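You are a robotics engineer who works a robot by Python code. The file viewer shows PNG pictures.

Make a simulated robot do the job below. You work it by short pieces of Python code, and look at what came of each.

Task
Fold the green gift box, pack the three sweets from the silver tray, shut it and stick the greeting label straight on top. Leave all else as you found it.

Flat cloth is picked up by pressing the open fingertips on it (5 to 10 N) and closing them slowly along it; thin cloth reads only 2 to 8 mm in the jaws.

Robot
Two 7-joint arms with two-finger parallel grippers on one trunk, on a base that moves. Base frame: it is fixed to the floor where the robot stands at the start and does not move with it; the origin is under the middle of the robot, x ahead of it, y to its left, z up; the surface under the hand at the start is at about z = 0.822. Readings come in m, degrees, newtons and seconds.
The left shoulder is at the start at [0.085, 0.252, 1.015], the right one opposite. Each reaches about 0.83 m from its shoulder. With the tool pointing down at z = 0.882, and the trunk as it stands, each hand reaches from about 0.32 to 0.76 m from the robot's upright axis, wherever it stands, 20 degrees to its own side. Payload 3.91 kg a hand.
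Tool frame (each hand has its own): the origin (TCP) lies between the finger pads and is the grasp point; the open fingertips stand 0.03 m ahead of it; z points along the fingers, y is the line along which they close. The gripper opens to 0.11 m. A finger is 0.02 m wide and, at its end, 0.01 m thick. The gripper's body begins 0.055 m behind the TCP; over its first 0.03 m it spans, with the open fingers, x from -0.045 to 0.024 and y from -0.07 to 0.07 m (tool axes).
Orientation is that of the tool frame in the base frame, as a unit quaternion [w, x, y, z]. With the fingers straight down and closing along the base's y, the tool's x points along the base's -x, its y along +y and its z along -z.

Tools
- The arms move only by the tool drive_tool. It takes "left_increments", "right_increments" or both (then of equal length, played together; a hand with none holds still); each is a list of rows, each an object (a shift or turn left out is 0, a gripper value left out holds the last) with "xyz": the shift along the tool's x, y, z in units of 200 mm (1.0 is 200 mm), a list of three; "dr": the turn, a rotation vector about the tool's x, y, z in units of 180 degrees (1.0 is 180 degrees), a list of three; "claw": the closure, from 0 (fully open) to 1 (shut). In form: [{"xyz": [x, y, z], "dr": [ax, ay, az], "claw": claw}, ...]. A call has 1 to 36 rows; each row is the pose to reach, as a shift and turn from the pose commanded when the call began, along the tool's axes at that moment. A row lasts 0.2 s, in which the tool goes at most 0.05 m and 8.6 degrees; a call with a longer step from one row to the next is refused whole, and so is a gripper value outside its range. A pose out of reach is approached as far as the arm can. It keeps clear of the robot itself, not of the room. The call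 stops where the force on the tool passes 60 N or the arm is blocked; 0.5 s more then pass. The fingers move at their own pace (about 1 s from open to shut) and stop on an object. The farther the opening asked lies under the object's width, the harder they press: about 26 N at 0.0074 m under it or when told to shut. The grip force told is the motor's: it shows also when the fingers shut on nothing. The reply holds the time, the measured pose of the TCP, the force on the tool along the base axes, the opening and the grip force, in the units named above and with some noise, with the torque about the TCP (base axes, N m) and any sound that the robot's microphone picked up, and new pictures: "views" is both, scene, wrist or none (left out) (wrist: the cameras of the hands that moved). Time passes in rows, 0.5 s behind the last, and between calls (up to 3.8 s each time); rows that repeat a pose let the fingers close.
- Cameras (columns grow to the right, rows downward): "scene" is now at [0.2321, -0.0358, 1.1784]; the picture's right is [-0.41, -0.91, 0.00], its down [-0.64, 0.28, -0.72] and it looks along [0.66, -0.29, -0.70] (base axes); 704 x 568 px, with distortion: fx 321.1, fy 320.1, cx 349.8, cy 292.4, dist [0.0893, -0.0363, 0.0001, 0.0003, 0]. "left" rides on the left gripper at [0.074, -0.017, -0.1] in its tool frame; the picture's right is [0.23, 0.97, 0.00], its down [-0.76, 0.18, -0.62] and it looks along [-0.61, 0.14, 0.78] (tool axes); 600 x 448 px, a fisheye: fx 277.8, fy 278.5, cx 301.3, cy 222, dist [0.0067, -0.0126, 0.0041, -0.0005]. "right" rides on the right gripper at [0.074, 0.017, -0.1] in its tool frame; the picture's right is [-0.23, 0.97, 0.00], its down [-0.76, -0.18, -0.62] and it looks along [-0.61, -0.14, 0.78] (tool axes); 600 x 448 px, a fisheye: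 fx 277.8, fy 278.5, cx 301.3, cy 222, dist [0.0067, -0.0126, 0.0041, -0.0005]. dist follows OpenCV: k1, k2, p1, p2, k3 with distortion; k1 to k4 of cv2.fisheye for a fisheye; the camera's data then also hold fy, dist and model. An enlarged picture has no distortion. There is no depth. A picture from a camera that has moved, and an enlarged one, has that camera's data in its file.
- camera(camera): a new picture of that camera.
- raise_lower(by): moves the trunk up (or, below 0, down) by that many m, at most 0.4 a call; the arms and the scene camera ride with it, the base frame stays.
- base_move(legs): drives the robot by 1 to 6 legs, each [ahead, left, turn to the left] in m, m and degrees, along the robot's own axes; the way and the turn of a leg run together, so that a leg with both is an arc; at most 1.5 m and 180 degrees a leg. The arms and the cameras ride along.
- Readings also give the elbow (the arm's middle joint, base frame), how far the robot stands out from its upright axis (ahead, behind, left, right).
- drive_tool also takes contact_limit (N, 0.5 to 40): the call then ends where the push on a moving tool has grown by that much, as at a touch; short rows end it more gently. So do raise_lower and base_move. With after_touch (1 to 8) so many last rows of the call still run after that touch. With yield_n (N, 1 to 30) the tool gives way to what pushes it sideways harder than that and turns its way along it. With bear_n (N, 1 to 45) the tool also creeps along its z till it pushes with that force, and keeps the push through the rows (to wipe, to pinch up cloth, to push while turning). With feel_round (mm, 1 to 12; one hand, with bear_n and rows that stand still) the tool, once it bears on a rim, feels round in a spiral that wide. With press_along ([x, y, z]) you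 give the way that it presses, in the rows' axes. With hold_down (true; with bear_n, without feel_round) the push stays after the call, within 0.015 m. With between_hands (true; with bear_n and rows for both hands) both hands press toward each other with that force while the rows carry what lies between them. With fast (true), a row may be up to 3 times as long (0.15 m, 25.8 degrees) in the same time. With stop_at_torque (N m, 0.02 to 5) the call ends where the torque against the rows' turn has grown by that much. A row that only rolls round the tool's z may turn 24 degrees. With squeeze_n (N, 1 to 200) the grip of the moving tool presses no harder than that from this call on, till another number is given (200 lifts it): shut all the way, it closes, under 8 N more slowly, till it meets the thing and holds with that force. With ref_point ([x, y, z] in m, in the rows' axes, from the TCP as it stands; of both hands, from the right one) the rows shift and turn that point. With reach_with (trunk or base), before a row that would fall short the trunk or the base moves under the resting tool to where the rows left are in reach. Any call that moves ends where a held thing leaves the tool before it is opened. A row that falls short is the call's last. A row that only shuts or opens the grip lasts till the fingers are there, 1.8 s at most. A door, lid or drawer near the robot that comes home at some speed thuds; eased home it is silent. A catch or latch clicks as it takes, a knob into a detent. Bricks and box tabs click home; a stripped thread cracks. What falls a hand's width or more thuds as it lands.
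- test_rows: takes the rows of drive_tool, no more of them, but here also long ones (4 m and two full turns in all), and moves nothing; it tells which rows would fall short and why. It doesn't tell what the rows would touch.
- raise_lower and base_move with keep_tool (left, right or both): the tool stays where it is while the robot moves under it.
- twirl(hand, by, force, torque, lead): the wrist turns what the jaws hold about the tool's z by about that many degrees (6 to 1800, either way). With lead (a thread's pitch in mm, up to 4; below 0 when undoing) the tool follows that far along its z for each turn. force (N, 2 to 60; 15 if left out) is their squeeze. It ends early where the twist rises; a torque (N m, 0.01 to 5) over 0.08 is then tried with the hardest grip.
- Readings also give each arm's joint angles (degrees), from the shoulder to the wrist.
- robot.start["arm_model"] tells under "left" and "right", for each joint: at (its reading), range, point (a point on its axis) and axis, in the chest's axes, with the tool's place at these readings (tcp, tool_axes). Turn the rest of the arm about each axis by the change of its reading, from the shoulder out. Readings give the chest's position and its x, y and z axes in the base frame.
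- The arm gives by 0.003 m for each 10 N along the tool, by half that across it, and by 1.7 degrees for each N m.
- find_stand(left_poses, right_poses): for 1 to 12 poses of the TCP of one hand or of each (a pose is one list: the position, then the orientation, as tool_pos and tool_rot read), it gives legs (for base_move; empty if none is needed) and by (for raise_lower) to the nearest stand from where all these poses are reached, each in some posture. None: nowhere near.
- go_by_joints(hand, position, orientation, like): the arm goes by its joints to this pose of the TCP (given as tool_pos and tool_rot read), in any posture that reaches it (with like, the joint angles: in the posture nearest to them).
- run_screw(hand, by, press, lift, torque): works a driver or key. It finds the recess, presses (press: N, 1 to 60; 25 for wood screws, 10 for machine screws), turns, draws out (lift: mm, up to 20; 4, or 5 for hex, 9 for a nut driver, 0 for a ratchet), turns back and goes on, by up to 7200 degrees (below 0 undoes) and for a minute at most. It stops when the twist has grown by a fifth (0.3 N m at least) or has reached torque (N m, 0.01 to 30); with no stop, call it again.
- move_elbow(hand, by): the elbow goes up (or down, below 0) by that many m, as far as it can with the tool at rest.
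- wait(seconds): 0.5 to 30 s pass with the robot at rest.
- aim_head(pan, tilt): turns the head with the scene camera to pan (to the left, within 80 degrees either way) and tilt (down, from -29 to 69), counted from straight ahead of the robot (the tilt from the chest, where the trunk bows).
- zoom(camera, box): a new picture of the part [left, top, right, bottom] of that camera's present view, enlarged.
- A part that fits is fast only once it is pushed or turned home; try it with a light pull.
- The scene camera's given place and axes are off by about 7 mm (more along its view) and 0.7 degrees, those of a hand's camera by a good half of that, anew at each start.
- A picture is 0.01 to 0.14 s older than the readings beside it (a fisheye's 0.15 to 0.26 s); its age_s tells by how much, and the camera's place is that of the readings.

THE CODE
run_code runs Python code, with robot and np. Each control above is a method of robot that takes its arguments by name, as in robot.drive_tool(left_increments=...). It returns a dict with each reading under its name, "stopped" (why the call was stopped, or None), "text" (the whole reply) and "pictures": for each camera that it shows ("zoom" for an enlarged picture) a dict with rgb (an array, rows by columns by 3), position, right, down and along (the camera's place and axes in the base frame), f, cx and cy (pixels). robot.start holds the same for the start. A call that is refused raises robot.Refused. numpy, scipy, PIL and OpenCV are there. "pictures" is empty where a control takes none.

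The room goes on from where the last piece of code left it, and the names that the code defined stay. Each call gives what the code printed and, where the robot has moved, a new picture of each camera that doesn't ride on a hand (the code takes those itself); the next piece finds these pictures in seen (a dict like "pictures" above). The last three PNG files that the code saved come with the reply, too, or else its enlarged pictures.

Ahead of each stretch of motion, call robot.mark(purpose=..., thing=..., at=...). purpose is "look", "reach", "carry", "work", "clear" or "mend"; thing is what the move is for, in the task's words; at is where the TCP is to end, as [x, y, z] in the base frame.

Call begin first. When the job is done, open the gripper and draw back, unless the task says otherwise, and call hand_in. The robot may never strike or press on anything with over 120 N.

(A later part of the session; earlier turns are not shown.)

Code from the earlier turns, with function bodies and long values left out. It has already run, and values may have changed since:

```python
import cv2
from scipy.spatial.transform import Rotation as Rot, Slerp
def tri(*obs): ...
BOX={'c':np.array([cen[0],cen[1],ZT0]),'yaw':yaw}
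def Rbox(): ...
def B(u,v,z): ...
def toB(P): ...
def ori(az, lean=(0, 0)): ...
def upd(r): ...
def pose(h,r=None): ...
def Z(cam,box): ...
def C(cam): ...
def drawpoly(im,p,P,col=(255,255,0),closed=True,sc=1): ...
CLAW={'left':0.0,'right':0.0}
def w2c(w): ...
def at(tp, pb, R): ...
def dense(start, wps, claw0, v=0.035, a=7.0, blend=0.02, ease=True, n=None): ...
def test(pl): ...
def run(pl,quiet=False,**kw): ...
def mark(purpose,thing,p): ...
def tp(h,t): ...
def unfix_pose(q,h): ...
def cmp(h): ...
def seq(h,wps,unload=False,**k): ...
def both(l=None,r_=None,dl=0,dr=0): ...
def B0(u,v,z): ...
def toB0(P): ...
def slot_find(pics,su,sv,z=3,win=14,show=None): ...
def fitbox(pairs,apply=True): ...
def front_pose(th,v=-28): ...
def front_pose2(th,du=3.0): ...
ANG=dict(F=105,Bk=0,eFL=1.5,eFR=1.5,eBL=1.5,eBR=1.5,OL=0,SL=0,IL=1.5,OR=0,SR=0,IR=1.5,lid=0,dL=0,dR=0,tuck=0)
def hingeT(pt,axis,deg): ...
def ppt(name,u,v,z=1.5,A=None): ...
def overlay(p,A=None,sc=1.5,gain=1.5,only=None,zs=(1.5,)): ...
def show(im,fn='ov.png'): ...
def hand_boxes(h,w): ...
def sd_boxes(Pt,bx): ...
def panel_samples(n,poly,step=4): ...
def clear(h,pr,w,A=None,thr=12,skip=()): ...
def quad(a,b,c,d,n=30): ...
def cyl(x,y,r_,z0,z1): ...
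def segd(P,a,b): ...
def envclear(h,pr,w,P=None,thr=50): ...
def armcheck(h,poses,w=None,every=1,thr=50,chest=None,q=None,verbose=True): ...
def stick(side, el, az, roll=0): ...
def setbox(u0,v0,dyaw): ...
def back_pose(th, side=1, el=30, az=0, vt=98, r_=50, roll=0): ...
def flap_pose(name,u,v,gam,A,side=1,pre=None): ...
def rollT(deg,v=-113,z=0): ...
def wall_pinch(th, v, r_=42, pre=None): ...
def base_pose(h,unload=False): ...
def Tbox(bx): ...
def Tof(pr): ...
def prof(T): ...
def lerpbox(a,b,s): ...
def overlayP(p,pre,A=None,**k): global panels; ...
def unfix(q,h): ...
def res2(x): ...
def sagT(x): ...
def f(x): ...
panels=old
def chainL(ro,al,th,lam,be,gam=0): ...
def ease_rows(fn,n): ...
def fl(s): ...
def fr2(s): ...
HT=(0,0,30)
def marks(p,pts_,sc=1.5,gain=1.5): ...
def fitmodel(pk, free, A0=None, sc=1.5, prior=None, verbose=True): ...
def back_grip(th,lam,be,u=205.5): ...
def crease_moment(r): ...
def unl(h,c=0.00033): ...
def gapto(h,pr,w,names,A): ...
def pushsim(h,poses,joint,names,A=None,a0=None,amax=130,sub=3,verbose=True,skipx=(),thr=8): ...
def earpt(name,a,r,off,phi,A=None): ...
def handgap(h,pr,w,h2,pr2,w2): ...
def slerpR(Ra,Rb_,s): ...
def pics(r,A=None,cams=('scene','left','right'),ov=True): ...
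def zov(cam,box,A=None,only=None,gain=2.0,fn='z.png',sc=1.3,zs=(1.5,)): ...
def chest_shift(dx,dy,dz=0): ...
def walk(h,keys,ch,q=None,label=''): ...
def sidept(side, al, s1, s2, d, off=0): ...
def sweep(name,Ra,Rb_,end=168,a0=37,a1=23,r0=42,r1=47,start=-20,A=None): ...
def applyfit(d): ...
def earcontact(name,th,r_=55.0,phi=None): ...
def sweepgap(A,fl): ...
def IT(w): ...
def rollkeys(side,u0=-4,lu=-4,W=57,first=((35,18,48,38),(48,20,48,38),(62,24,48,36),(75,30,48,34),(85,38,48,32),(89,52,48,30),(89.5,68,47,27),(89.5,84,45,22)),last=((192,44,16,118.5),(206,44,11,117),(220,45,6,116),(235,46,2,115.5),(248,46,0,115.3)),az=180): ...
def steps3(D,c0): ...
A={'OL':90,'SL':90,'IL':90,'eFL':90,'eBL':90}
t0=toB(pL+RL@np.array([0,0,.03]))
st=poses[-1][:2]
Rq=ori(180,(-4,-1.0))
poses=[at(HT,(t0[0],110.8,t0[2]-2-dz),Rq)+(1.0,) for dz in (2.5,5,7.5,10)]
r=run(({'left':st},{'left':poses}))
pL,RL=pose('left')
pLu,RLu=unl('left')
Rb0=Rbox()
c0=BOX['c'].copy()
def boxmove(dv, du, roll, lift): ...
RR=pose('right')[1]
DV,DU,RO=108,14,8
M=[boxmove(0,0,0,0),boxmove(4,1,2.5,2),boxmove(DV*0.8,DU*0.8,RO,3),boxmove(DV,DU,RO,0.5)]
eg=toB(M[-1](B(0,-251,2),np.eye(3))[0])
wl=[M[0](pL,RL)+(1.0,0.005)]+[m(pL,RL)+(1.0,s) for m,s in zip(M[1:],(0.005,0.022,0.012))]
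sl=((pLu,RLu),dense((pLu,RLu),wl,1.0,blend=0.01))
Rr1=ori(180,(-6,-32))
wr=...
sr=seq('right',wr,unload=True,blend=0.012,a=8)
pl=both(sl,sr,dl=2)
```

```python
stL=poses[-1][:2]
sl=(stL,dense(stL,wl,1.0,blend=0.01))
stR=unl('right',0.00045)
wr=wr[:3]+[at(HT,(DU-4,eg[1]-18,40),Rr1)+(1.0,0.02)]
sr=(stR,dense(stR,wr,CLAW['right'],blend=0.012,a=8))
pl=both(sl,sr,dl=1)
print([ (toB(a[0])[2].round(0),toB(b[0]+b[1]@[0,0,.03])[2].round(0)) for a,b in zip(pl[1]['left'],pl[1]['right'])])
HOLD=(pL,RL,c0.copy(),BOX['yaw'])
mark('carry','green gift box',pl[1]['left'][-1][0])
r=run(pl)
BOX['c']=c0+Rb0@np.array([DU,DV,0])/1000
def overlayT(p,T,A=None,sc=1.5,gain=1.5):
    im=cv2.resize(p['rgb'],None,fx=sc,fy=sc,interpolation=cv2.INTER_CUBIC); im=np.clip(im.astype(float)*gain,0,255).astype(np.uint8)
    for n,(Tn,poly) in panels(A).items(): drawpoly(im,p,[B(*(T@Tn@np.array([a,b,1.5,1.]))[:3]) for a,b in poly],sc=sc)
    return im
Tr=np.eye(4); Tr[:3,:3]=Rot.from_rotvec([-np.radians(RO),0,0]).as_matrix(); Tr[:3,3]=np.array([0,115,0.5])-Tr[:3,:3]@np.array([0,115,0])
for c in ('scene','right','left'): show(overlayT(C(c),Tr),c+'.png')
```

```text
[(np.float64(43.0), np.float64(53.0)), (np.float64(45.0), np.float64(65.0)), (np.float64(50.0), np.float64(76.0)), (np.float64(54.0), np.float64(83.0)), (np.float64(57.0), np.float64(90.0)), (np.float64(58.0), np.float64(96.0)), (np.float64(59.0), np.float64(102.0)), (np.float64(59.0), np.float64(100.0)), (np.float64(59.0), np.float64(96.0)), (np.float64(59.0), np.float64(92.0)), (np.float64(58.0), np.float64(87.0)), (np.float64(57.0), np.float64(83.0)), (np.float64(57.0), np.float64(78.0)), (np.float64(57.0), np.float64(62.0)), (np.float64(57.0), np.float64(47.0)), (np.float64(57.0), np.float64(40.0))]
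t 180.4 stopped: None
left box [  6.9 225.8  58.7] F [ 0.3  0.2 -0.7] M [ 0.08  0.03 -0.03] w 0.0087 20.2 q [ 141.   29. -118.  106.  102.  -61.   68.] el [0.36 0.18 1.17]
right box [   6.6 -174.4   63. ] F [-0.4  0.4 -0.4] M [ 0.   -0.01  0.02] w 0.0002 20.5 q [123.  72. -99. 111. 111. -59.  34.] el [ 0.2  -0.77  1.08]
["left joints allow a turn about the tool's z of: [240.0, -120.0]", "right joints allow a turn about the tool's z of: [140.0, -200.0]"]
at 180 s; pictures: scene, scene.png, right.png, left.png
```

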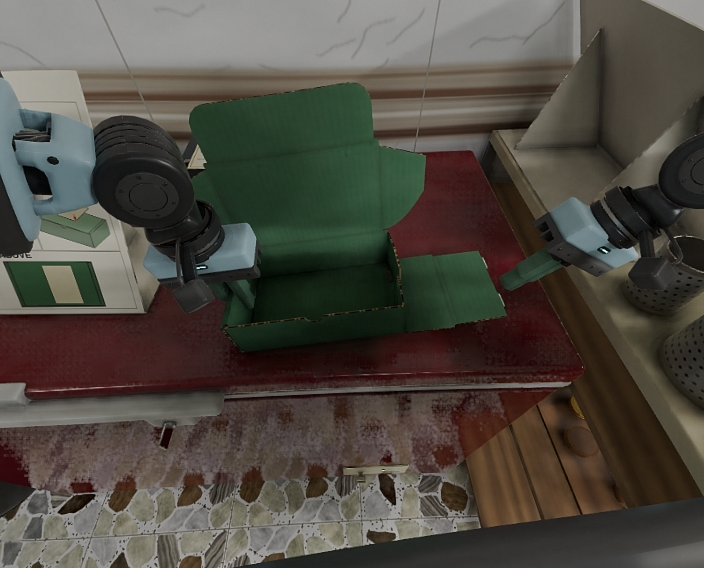

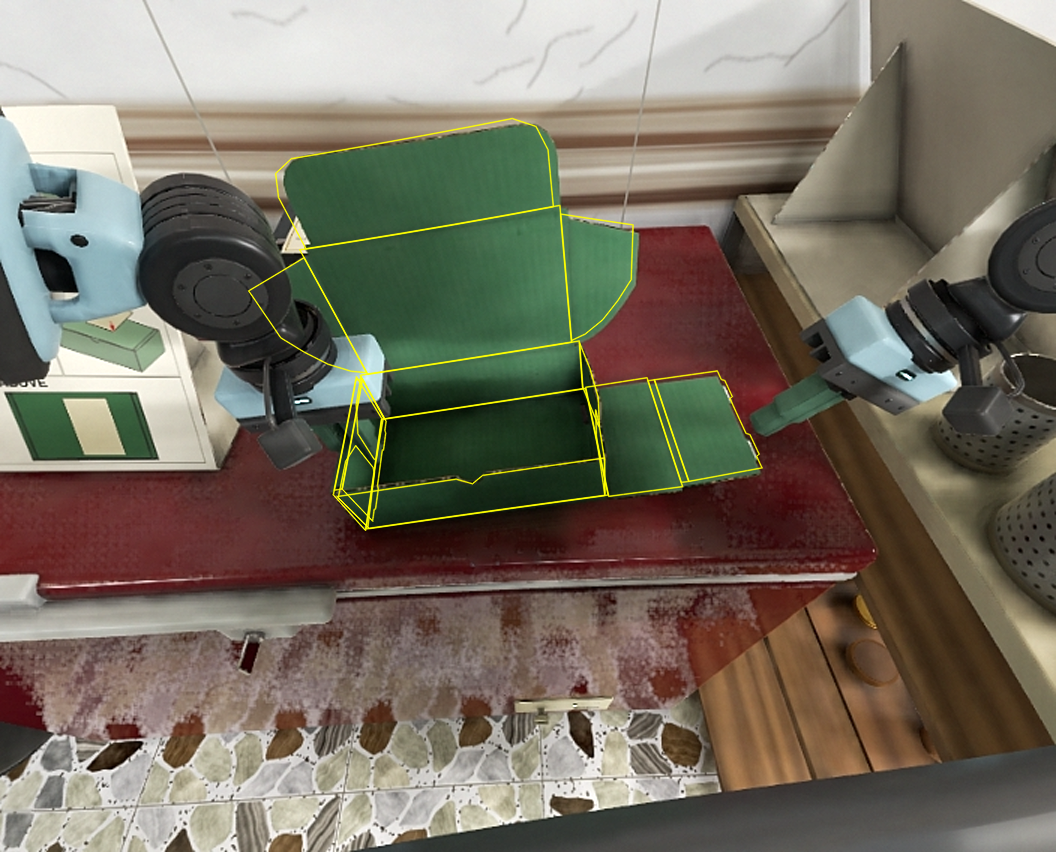

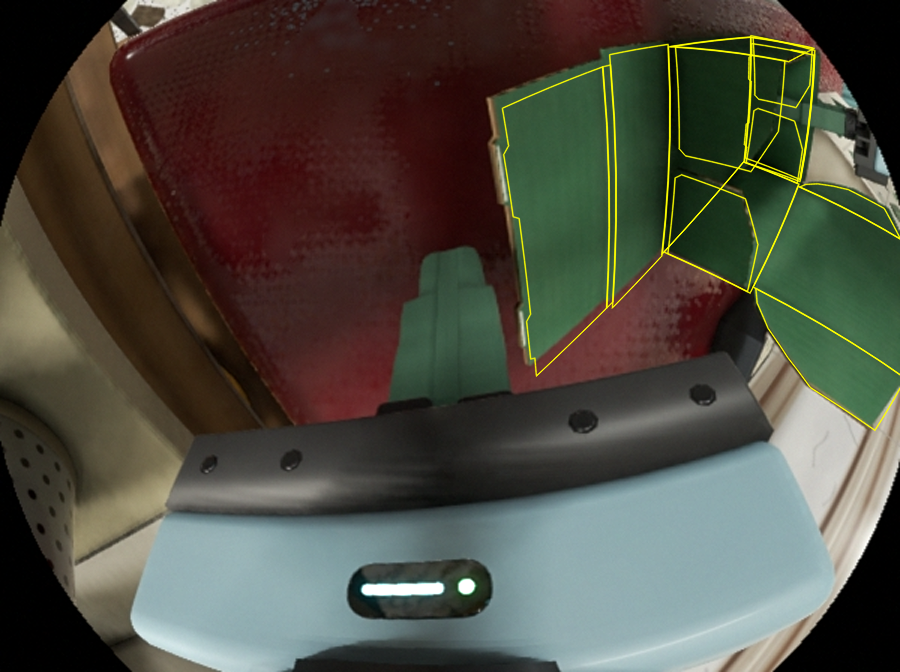

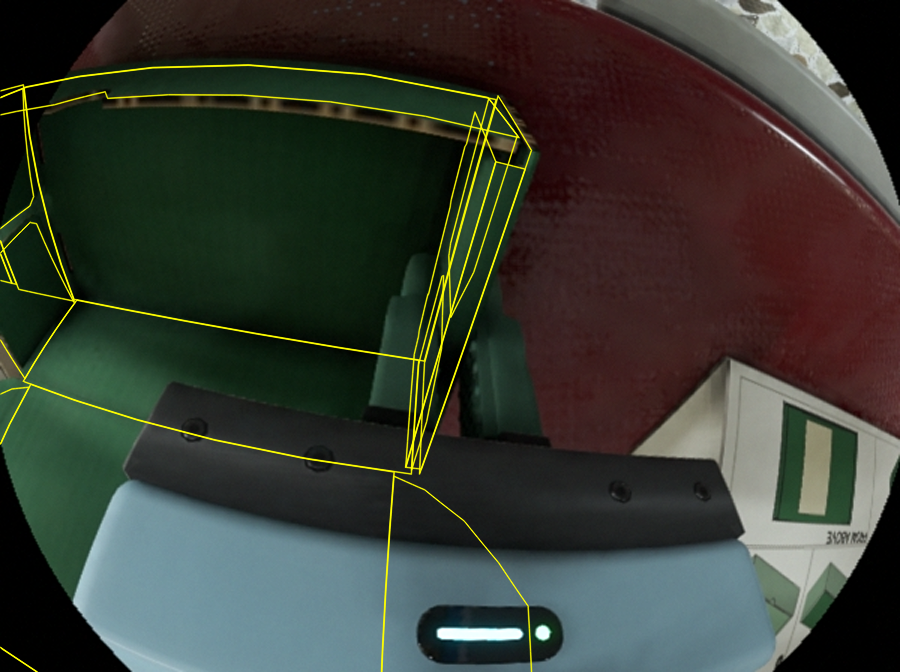

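```python
pS=C('scene'); pRr=C('right')
f=lambda px:(np.array(px)+0.5)/1.5-0.5
print(toB(tri((pS,*f((759,470))),(pRr,*f((490,98))))[0]), toB(tri((pS,*f((722,377))),(pRr,*f((528,362))))[0]), tp('right',HT))
zr=Z('right',[400,10,560,210]); show(overlayT(zr,Tr,gain=3),'a.png')
zs=Z('scene',[360,215,520,340]); show(overlayT(zs,Tr,gain=2.5),'b.png')
```

```text
[ -62.4327 -244.0928   49.7134] [  51.5866 -247.0226   52.803 ] [  -4.7193 -266.5181   37.7086]
at 180 s; pictures: a.png, b.png
```

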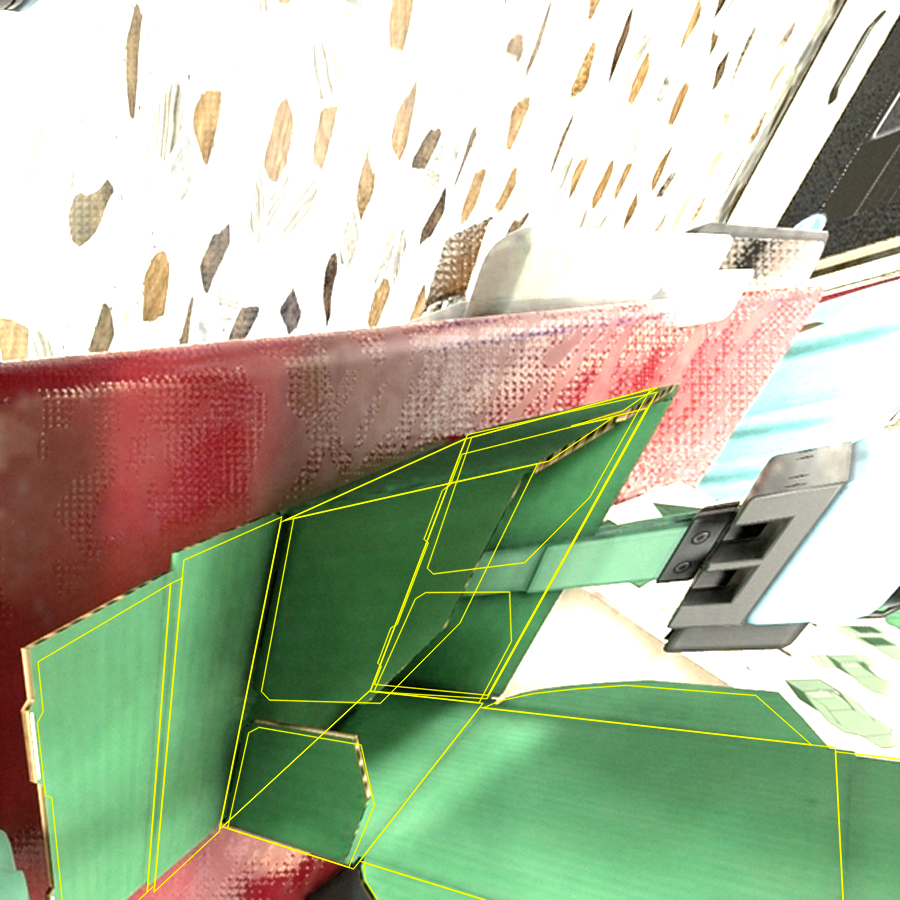

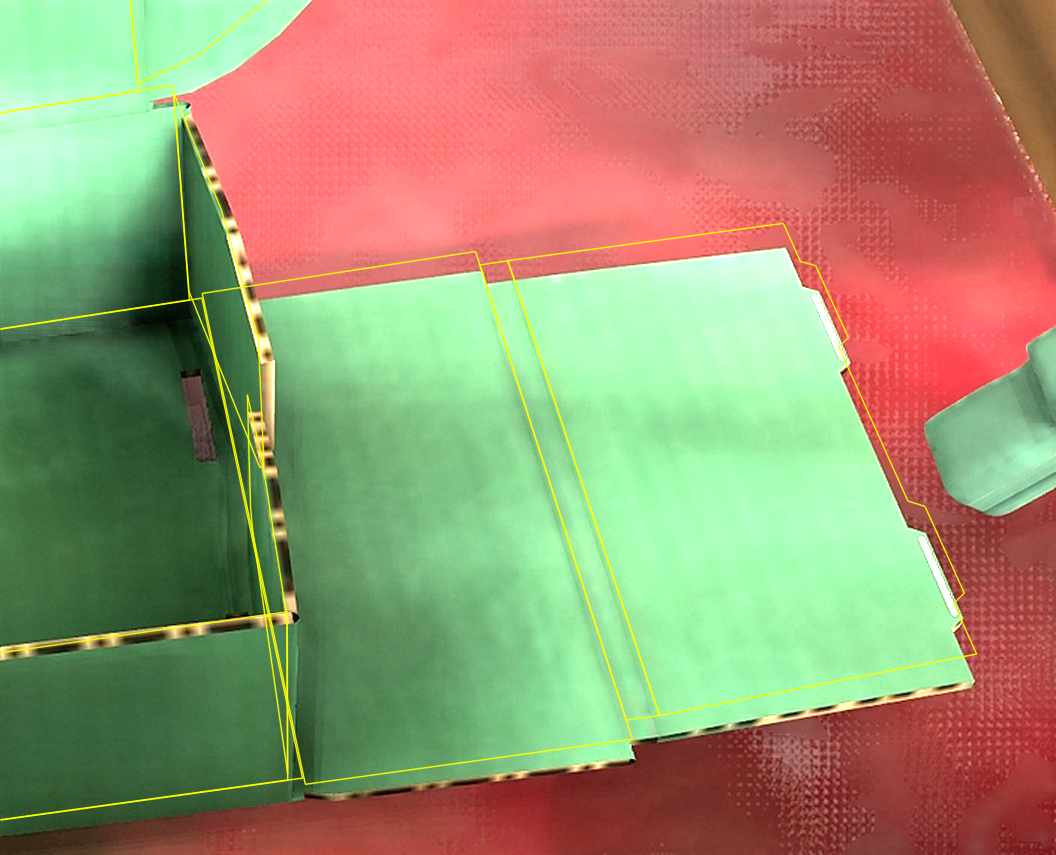

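```python
KR=rollkeys(-1,u0=-6,lu=-5,first=((45,9,48,37),(60,10,48,36),(75,12,48,34),(87,15,48,32),(89.5,30,48,30),(89.5,50,48,29),(89.5,68,47,27),(89.5,84,45,22)))
Rr2=ori(180,(-6,-35)); BK=(0,10,14)
def edgept(al,f): return sidept(-1,al,f/2,f/2,63.2,0)
wr=[at(HT,(-5,-256,28),Rr1)+(1.0,0.015), at(BK,(-5,-245.5,46),Rr1)+(1.0,0.012)]
e1=edgept(22,6); e2=edgept(34,8); print(e1,e2)
wr+=[at(BK,(-5,e1[1],e1[2]),Rr2)+(1.0,0.007), at((0,10+12,14),(-5,e2[1],e2[2]),Rr2)+(w2c(24),0.012)]
wr+=[k[:3]+(0.015,) for k in KR[:7]]
sr=seq('right',wr,blend=0.01)
pLd=pL+Rb0@np.array([DU,DV,0])/1000; cmdL=pl[1]['left'][-1][:2]
wl=[(pLd+np.array([0,0,0.0005]),RL,1.0,0.004),(pLd+np.array([0,0,-0.007]),RL,1.0,0.004)]
sl=(cmdL,dense(cmdL,wl,1.0,blend=0.005,a=3))
pl2=both(sl,sr,dl=3)
for a,b in zip(pl2[1]['left'],pl2[1]['right']):
    w_=110*(1-b[2]); print(toB(a[0]).round(0),np.degrees(np.arcsin((Rbox().T@a[1])[1,2])).round(1),'I',toB(b[0]+b[1]@np.array([0,w_/2+5,30])/1000).round(0),round(w_),'O z',toB(b[0]+b[1]@np.array([0,-w_/2-10,30])/1000)[2].round(0))
qR=armcheck('right',pl2[1]['right'],every=3,thr=60); test(pl2)
```

```text
[   0.     -236.426    57.1347] [   0.     -220.6904   83.3089]
[ -7. 118.  57.] -7.0 I [  -5. -257.   35.] 0 O z 27.0
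[ -7. 118.  57.] -7.0 I [  -4. -245.   30.] 0 O z 22.0
[ -7. 118.  57.] -7.0 I [  -3. -238.   34.] 0 O z 26.0
[ -7. 116.  57.] -5.5 I [  -3. -233.   40.] 0 O z 31.0
[ -7. 113.  57.] -2.6 I [  -3. -225.   52.] 10 O z 38.0
[ -7. 111.  57.] 0.4 I [  -3. -215.   67.] 25 O z 45.0
[ -7. 110.  54.] 1.0 I [  -6. -199.   85.] 52 O z 45.0
[ -7. 110.  51.] 1.0 I [  -6. -187.   96.] 57 O z 53.0
[ -7. 110.  49.] 1.0 I [  -6. -175.  104.] 57 O z 62.0
[ -7. 110.  49.] 1.0 I [  -6. -162.  111.] 57 O z 69.0
[ -7. 110.  49.] 1.0 I [  -6. -148.  115.] 57 O z 75.0
[ -7. 110.  49.] 1.0 I [  -6. -134.  119.] 57 O z 79.0
[ -7. 110.  49.] 1.0 I [  -6. -119.  120.] 57 O z 82.0
[ -7. 110.  49.] 1.0 I [  -6. -105.  120.] 57 O z 82.0
[ -7. 110.  49.] 1.0 I [ -6. -90. 115.] 57 O z 80.0
[ -7. 110.  49.] 1.0 I [ -6. -78. 107.] 57 O z 72.0
[ -7. 110.  49.] 1.0 I [ -6. -70.  97.] 57 O z 63.0
[ -7. 110.  49.] 1.0 I [ -6. -68.  92.] 57 O z 59.0
0 [122.  72. -99. 112. 110. -58.  35.] err 0.000 0.0 el [ 0.2  -0.76  1.08] {'cups:body': 49}
3 [122.  70. -99. 113. 111. -55.  36.] err 0.000 0.0 el [ 0.21 -0.76  1.08] {'cups:elbow': 50}
6 [124.  70. -97. 113. 114. -57.  38.] err 0.000 0.0 el [ 0.21 -0.76  1.09] {'cups:elbow': 57}
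9 [127.  65. -96. 115. 112. -58.  46.] err 0.000 0.0 el [ 0.24 -0.75  1.1 ] {}
12 [130.  58. -97. 116. 108. -59.  56.] err 0.000 0.0 el [ 0.27 -0.72  1.11] {}
15 [131.  50. -99. 115. 103. -58.  65.] err 0.000 0.0 el [ 0.3  -0.69  1.12] {}
17 [ 131.   47. -100.  115.  100.  -58.   67.] err 0.000 0.0 el [ 0.31 -0.68  1.12] {}
18 rows: every row is in reach
at 180 s; pictures: scene
```

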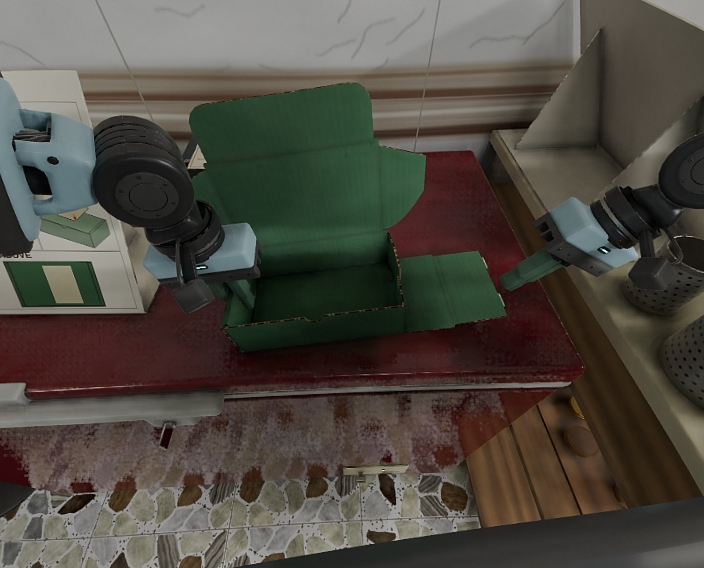

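```python
mark('work','green gift box: roll the right side wall over the ears',pl2[1]['right'][-1][0])
r=run(pl2); CMD={h:pl2[1][h][-1][:2] for h in pl2[1]}
A={**KR[6][3],'eFR':90,'eBR':90}
PP=pics(r,A,cams=('scene','right'))
zr=zov('right',[150,20,450,280],A,gain=3,fn='a.png',sc=1.5)
```

```text
t 184.3 stopped: None
left box [ -6.7 109.   55.6] F [ 1.4 -0.1 10.1] M [-0.12  0.32 -0.13] w 0.0088 20.6 q [ 142.   23. -120.  104.  101.  -65.   71.] el [0.37 0.15 1.18]
right box [  -6.6 -111.8  105.6] F [ 0.1 -1.1  1.7] M [ 0.03 -0.02  0.  ] w 0.0571 0.0 q [ 131.   47. -100.  114.  101.  -58.   68.] el [ 0.32 -0.68  1.12]
["left joints allow a turn about the tool's z of: [240.0, -110.0]", "right joints allow a turn about the tool's z of: [130.0, -240.0]"]
at 184 s; pictures: scene, scene.png, right.png, a.png
```

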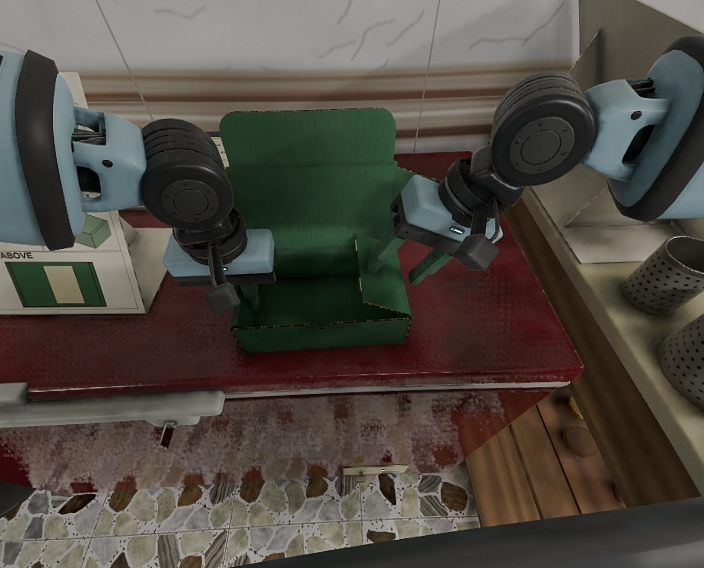

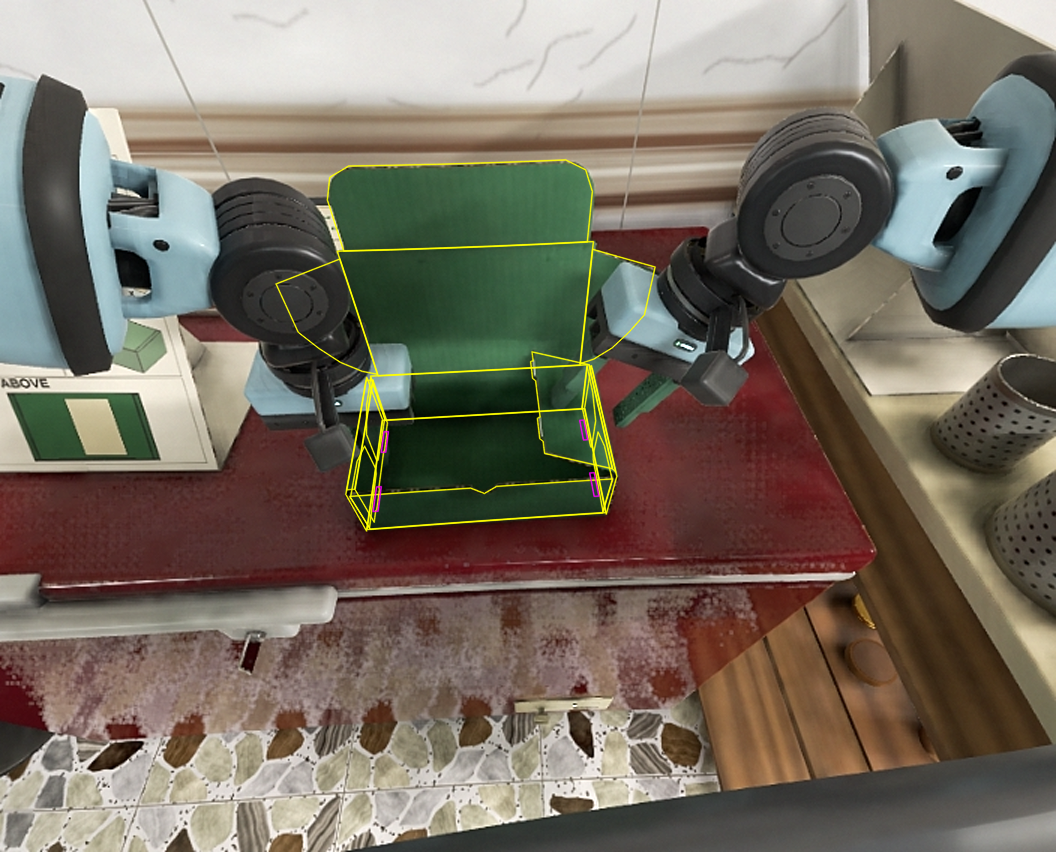

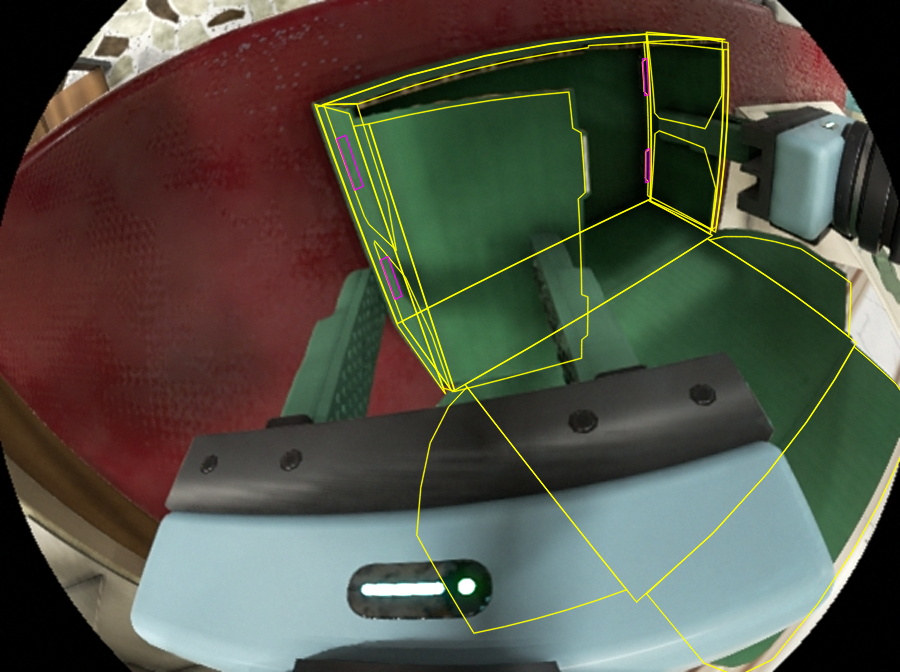

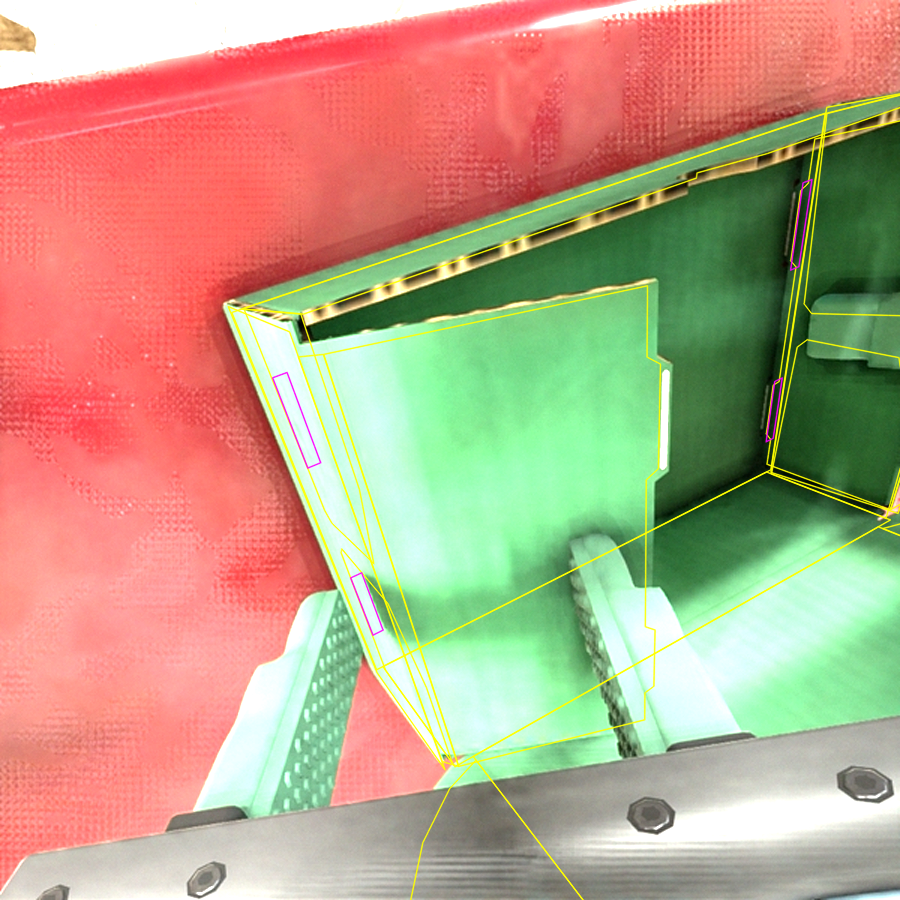

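```python
KR=rollkeys(-1,u0=-6,lu=-5,first=((89.5,84,45,22),),last=((192,44,16,119),(206,44,11,117.5),(220,45,6,116.5),(235,47,2,116),(248,49,0,115.8)))
D=dense(CMD['right'],[k[:3]+(0.011,) for k in KR],CLAW['right'],blend=0.008,ease=False)
zt=toB(D[-1][0]+D[-1][1]@[0,0,.03])[2]; print(zt,110*(1-D[-1][2]))
for w_,lam,dz,wc in ((23,0.5,0,23),(18.5,2,0.2,18.5),(14.5,3.5,0.5,13),(11.5,4.5,0.8,0),(11,4.5,0.8,0),(11,4.5,0.8,0)):
    D.append(at(HT,(-6,-115.3+w_/2,zt+dz),ori(180,(-5,-lam)))+(w2c(wc),))
cs=[CLAW['right']]+[d[2] for d in D]; D=[(d[0],d[1],(cs[i]+cs[i+1])/2) for i,d in enumerate(D)]
D=steps3(D,CLAW['right']); print([round(110*(1-d[2]),1) for d in D])
mark('work','green gift box: right tabs into their slots',D[-1][0])
r=run(({'right':CMD['right']},{'right':D}),squeeze_n=200); CMD['right']=D[-1][:2]; print(tp('right',HT))
A={'OR':90,'SR':90,'IR':90,'eFR':90,'eBR':90}
zr=zov('right',[190,50,390,250],A,gain=3.5,fn='a.png',sc=1.5)
```

```text
23.289240385836464 28.725238269984473
[57.0, 57.0, 52.6, 44.3, 34.3, 25.9, 20.8, 15.8, 6.5, 0.0, 0.0]
t 186.6 stopped: None
left box [ -6.8 109.4  55.6] F [2.6 0.3 9.9] M [-0.1   0.16 -0.04] w 0.0088 20.4 q [ 142.   23. -120.  104.  101.  -65.   71.] el [0.37 0.15 1.19]
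right box [  -7.9 -110.6   59.3] F [-0.7  3.6  9. ] M [ 0.33  0.1  -0.03] w 0.016 24.4 q [ 134.   34. -108.  111.   93.  -70.   78.] el [ 0.36 -0.62  1.14]
["right joints allow a turn about the tool's z of: [90.0, -250.0]"]
[  -5.2975 -107.9142   29.5375]
at 187 s; pictures: scene, a.png
```

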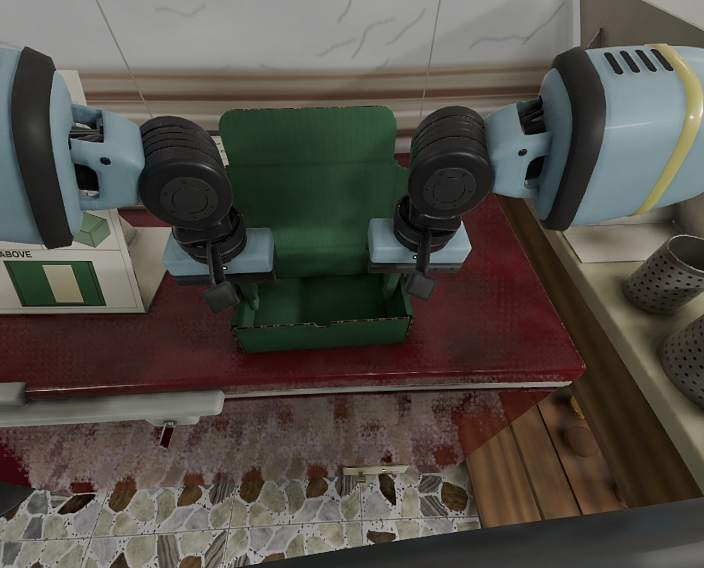

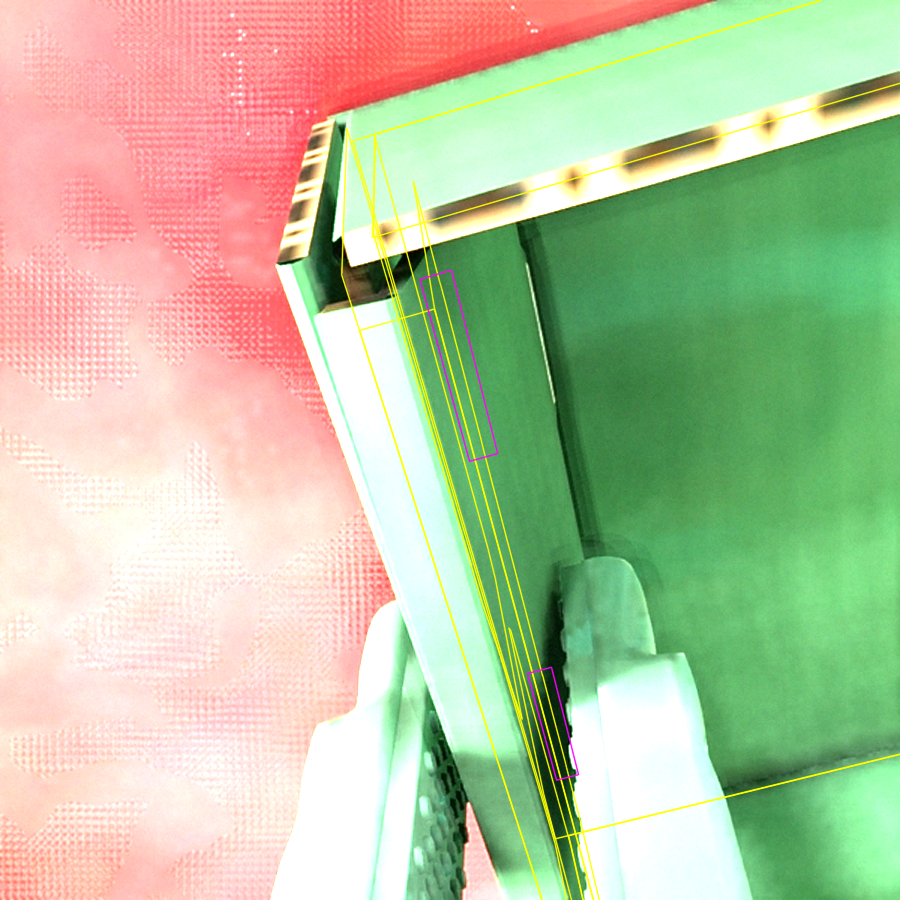

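```python
D=[at(HT,(-6,-106.5,25),ori(180,(-5,-3)))+(w2c(20),), at(HT,(-6,-105.3,19),ori(180,(-5,-1)))+(w2c(20),), at(HT,(-6,-105.3,14.5),ori(180,(-5,0.5)))+(w2c(20),), at(HT,(-6,-105.5,14),ori(180,(-5,0.5)))+(w2c(20),),
   at(HT,(-6,-106.8,14),ori(180,(-5,0)))+(1.0,), at(HT,(-6,-107.8,15),ori(180,(-5,-1.5)))+(1.0,), at(HT,(-6,-108.8,16),ori(180,(-5,-3)))+(1.0,), at(HT,(-6,-109.5,16.5),ori(180,(-5,-4.2)))+(1.0,), at(HT,(-6,-109.5,16.5),ori(180,(-5,-4.2)))+(1.0,)]
mark('work','green gift box: right tabs into their slots',D[-1][0])
r=run(({'right':CMD['right']},{'right':D})); CMD['right']=D[-1][:2]; print(tp('right',HT))
zr=zov('right',[190,50,390,250],A,gain=3.5,fn='a.png',sc=1.5)
```

```text
t 188.6 stopped: None
left box [ -6.9 109.5  55.6] F [1.5 0.5 9.5] M [-0.09 -0.09 -0.01] w 0.0088 20.3 q [ 142.   23. -120.  104.  101.  -65.   72.] el [0.37 0.15 1.19]
right box [  -7.9 -110.7   49.2] F [-1.2  3.4  4.8] M [-0.82  0.21 -0.07] w 0.0101 24.7 q [ 134.   33. -109.  110.   92.  -71.   79.] el [ 0.36 -0.61  1.14]
["right joints allow a turn about the tool's z of: [90.0, -250.0]"]
[  -5.3777 -109.2713   19.3428]
at 189 s; pictures: scene, a.png
```

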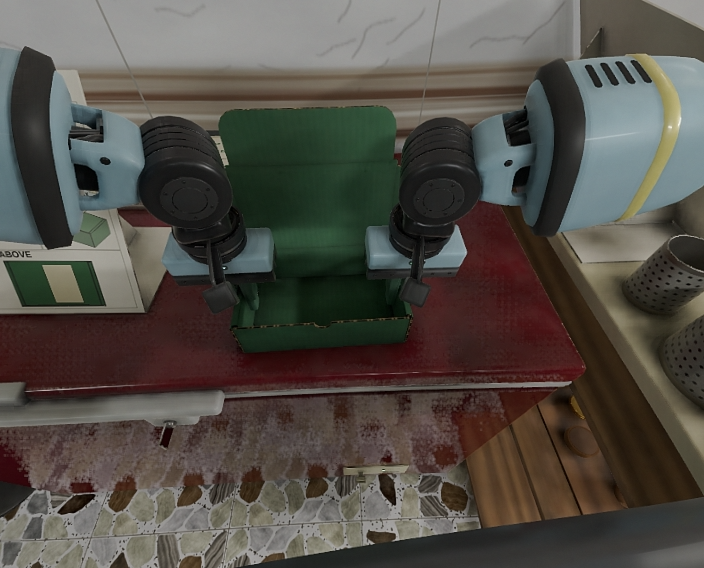

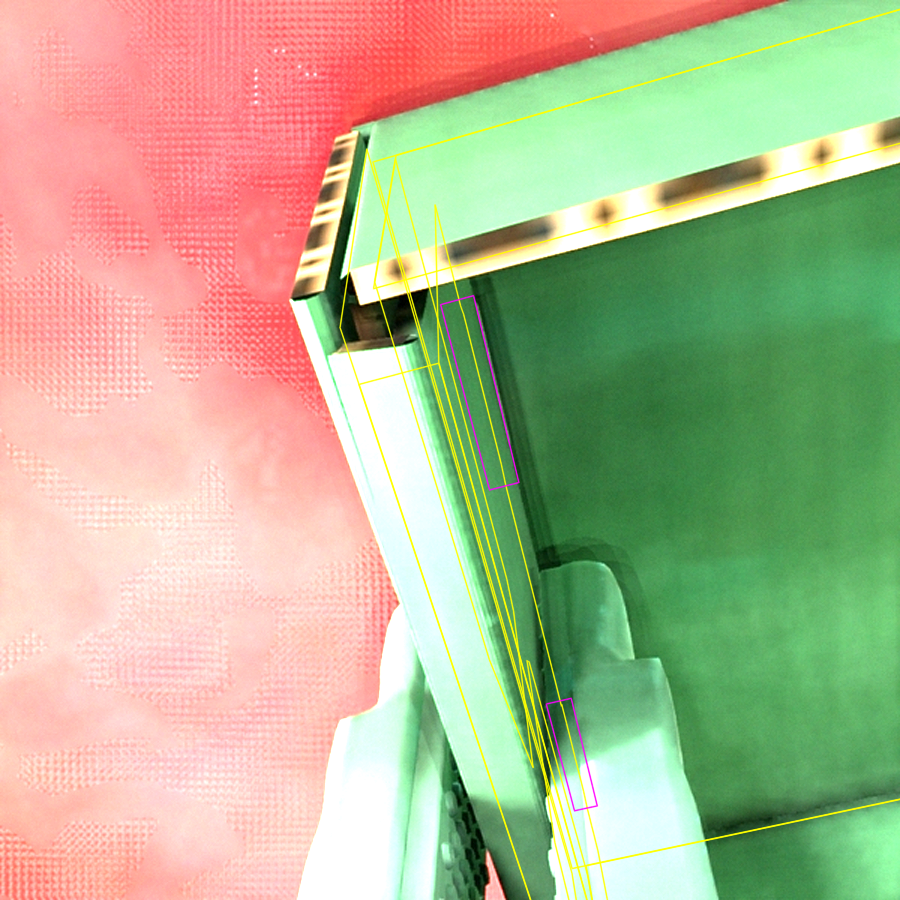

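```python
D=[at(HT,(-6,-110.0,16.5),ori(180,(-5,-2)))+(1.0,), at(HT,(-6,-110.6,16),ori(180,(-5,0)))+(1.0,), at(HT,(-6,-111.2,15),ori(180,(-5,1.3)))+(1.0,)]
D+=[at(HT,(-6,-111.2,z_),ori(180,(-5,1.0)))+(1.0,) for z_ in (13,10.5,8,5.5,3.5)]
mark('work','green gift box: right tabs into their slots',D[-1][0])
r=run(({'right':CMD['right']},{'right':D})); CMD['right']=D[-1][:2]; print(tp('right',HT))
zr=zov('right',[220,70,380,230],A,gain=3.5,fn='a.png',sc=1.5,only=['x'])
```

```text
t 190.4 stopped: None
left box [ -6.9 109.3  55.6] F [2.7 0.1 7.9] M [-0.06  0.04  0.  ] w 0.0088 19.8 q [ 141.   23. -120.  103.  101.  -64.   71.] el [0.37 0.15 1.19]
right box [  -7.5 -110.5   48.6] F [-2.1 -3.2 30.1] M [0.13 0.13 0.01] w 0.0089 22.0 q [ 132.   30. -110.  108.   90.  -73.   80.] el [ 0.37 -0.6   1.14]
["right joints allow a turn about the tool's z of: [90.0, -250.0]", 'heard: click, click']
[  -4.885  -110.9013   18.7199]
at 190 s; pictures: scene, a.png
```

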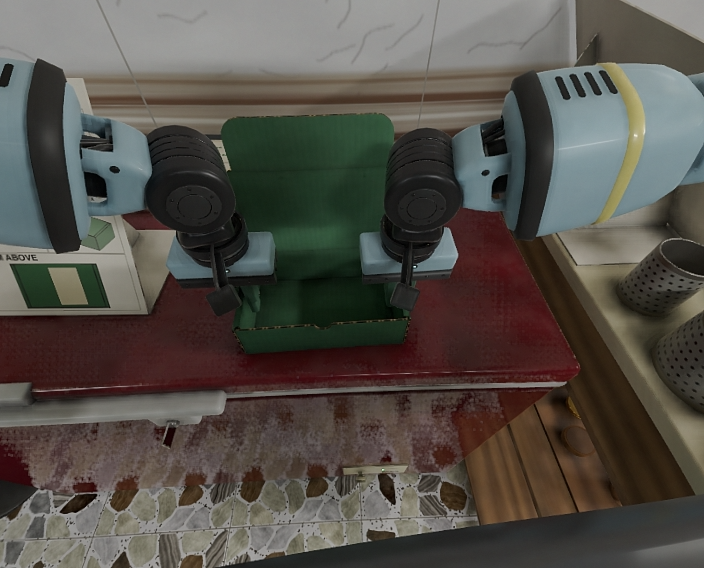

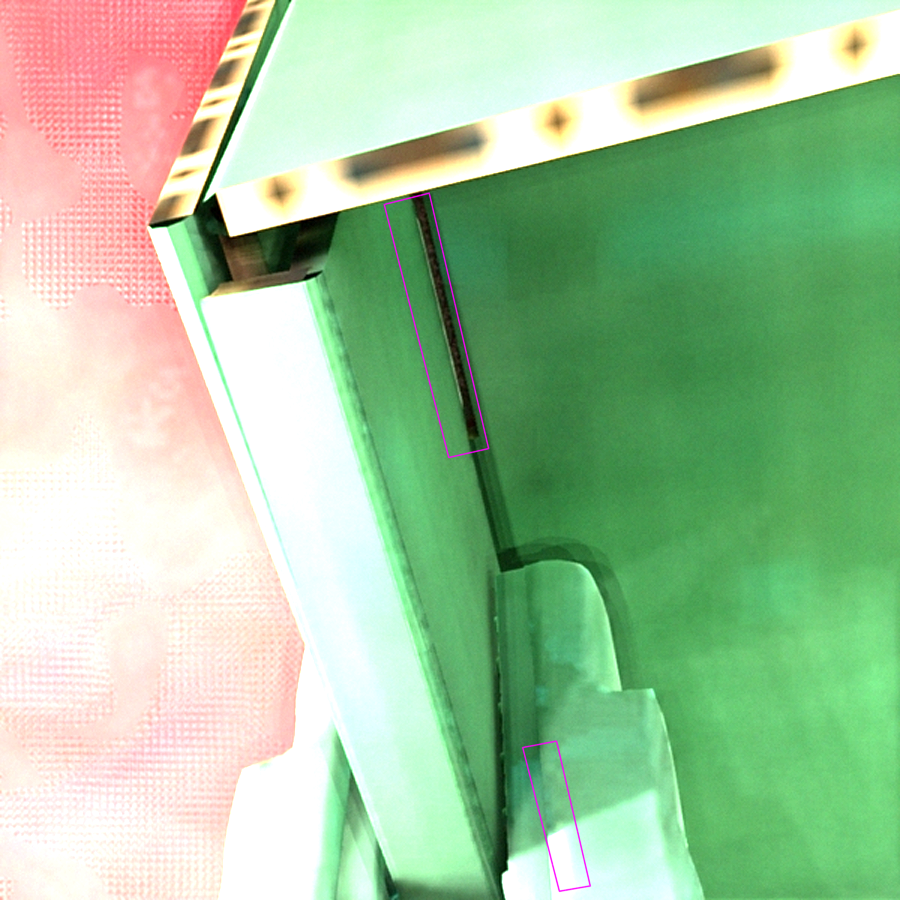

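```python
ANG.update({'OR':90,'SR':90,'IR':90,'eFR':90,'eBR':90})
pL,RL=pose('left'); pR,RR=pose('right'); dv=-72; sh=Rbox()@np.array([0,dv,0])/1000; up=lambda z:np.array([0,0,z/1000])
pl_={}
D={}
for h,(p_,R_) in (('left',(pL,RL)),('right',(pR,RR))):
    cmd=CMD[h]
    rows=[((cmd[0]+p_)/2,R_,1.0),(p_+up(0.5),R_,1.0),(p_+sh*0.1+up(3),R_,1.0),(p_+sh*0.38+up(3.5),R_,1.0),(p_+sh*0.68+up(3.5),R_,1.0),(p_+sh*0.9+up(2.5),R_,1.0),(p_+sh+up(0.5),R_,1.0),(p_+sh+up(-1),R_,1.0),(p_+sh+up(-1),R_,1.0),(p_+sh+up(-1),R_,w2c(30)),(p_+sh+up(2),R_,w2c(34))]
    z0=toB(p_)[2]
    for z in (75,105,130,140): rows.append((p_+sh+up(z-z0)+Rbox()@np.array([-max(0,z-100)*0.5,0,0])/1000,R_,w2c(34)))
    D[h]=rows
pl=({h:CMD[h] for h in D},D); test(pl)
mark('carry','green gift box',pR+sh)
r=run(pl); CMD={h:D[h][-1][:2] for h in D}
BOX['c']=BOX['c']+sh
PP=pics(r,None,cams=('scene','left','right'))
```

```text
15 rows: every row is in reach
t 194.0 stopped: None
left box [-26.2  35.8 142. ] F [-0.9 -0.4 -0.7] M [-0.03  0.03 -0.04] w 0.0341 0.0 q [ 147.   14. -111.  100.  110.  -73.   75.] el [0.37 0.1  1.23]
right box [ -25.9 -182.7  142.1] F [-0.4  0.1  0. ] M [-0.04 -0.03  0.  ] w 0.0339 0.0 q [ 144.   44. -107.  116.  100.  -82.   72.] el [ 0.31 -0.67  1.19]
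["left joints allow a turn about the tool's z of: [250.0, -110.0]", "right joints allow a turn about the tool's z of: [100.0, -240.0]"]
at 194 s; pictures: scene, scene.png, left.png, right.png
```

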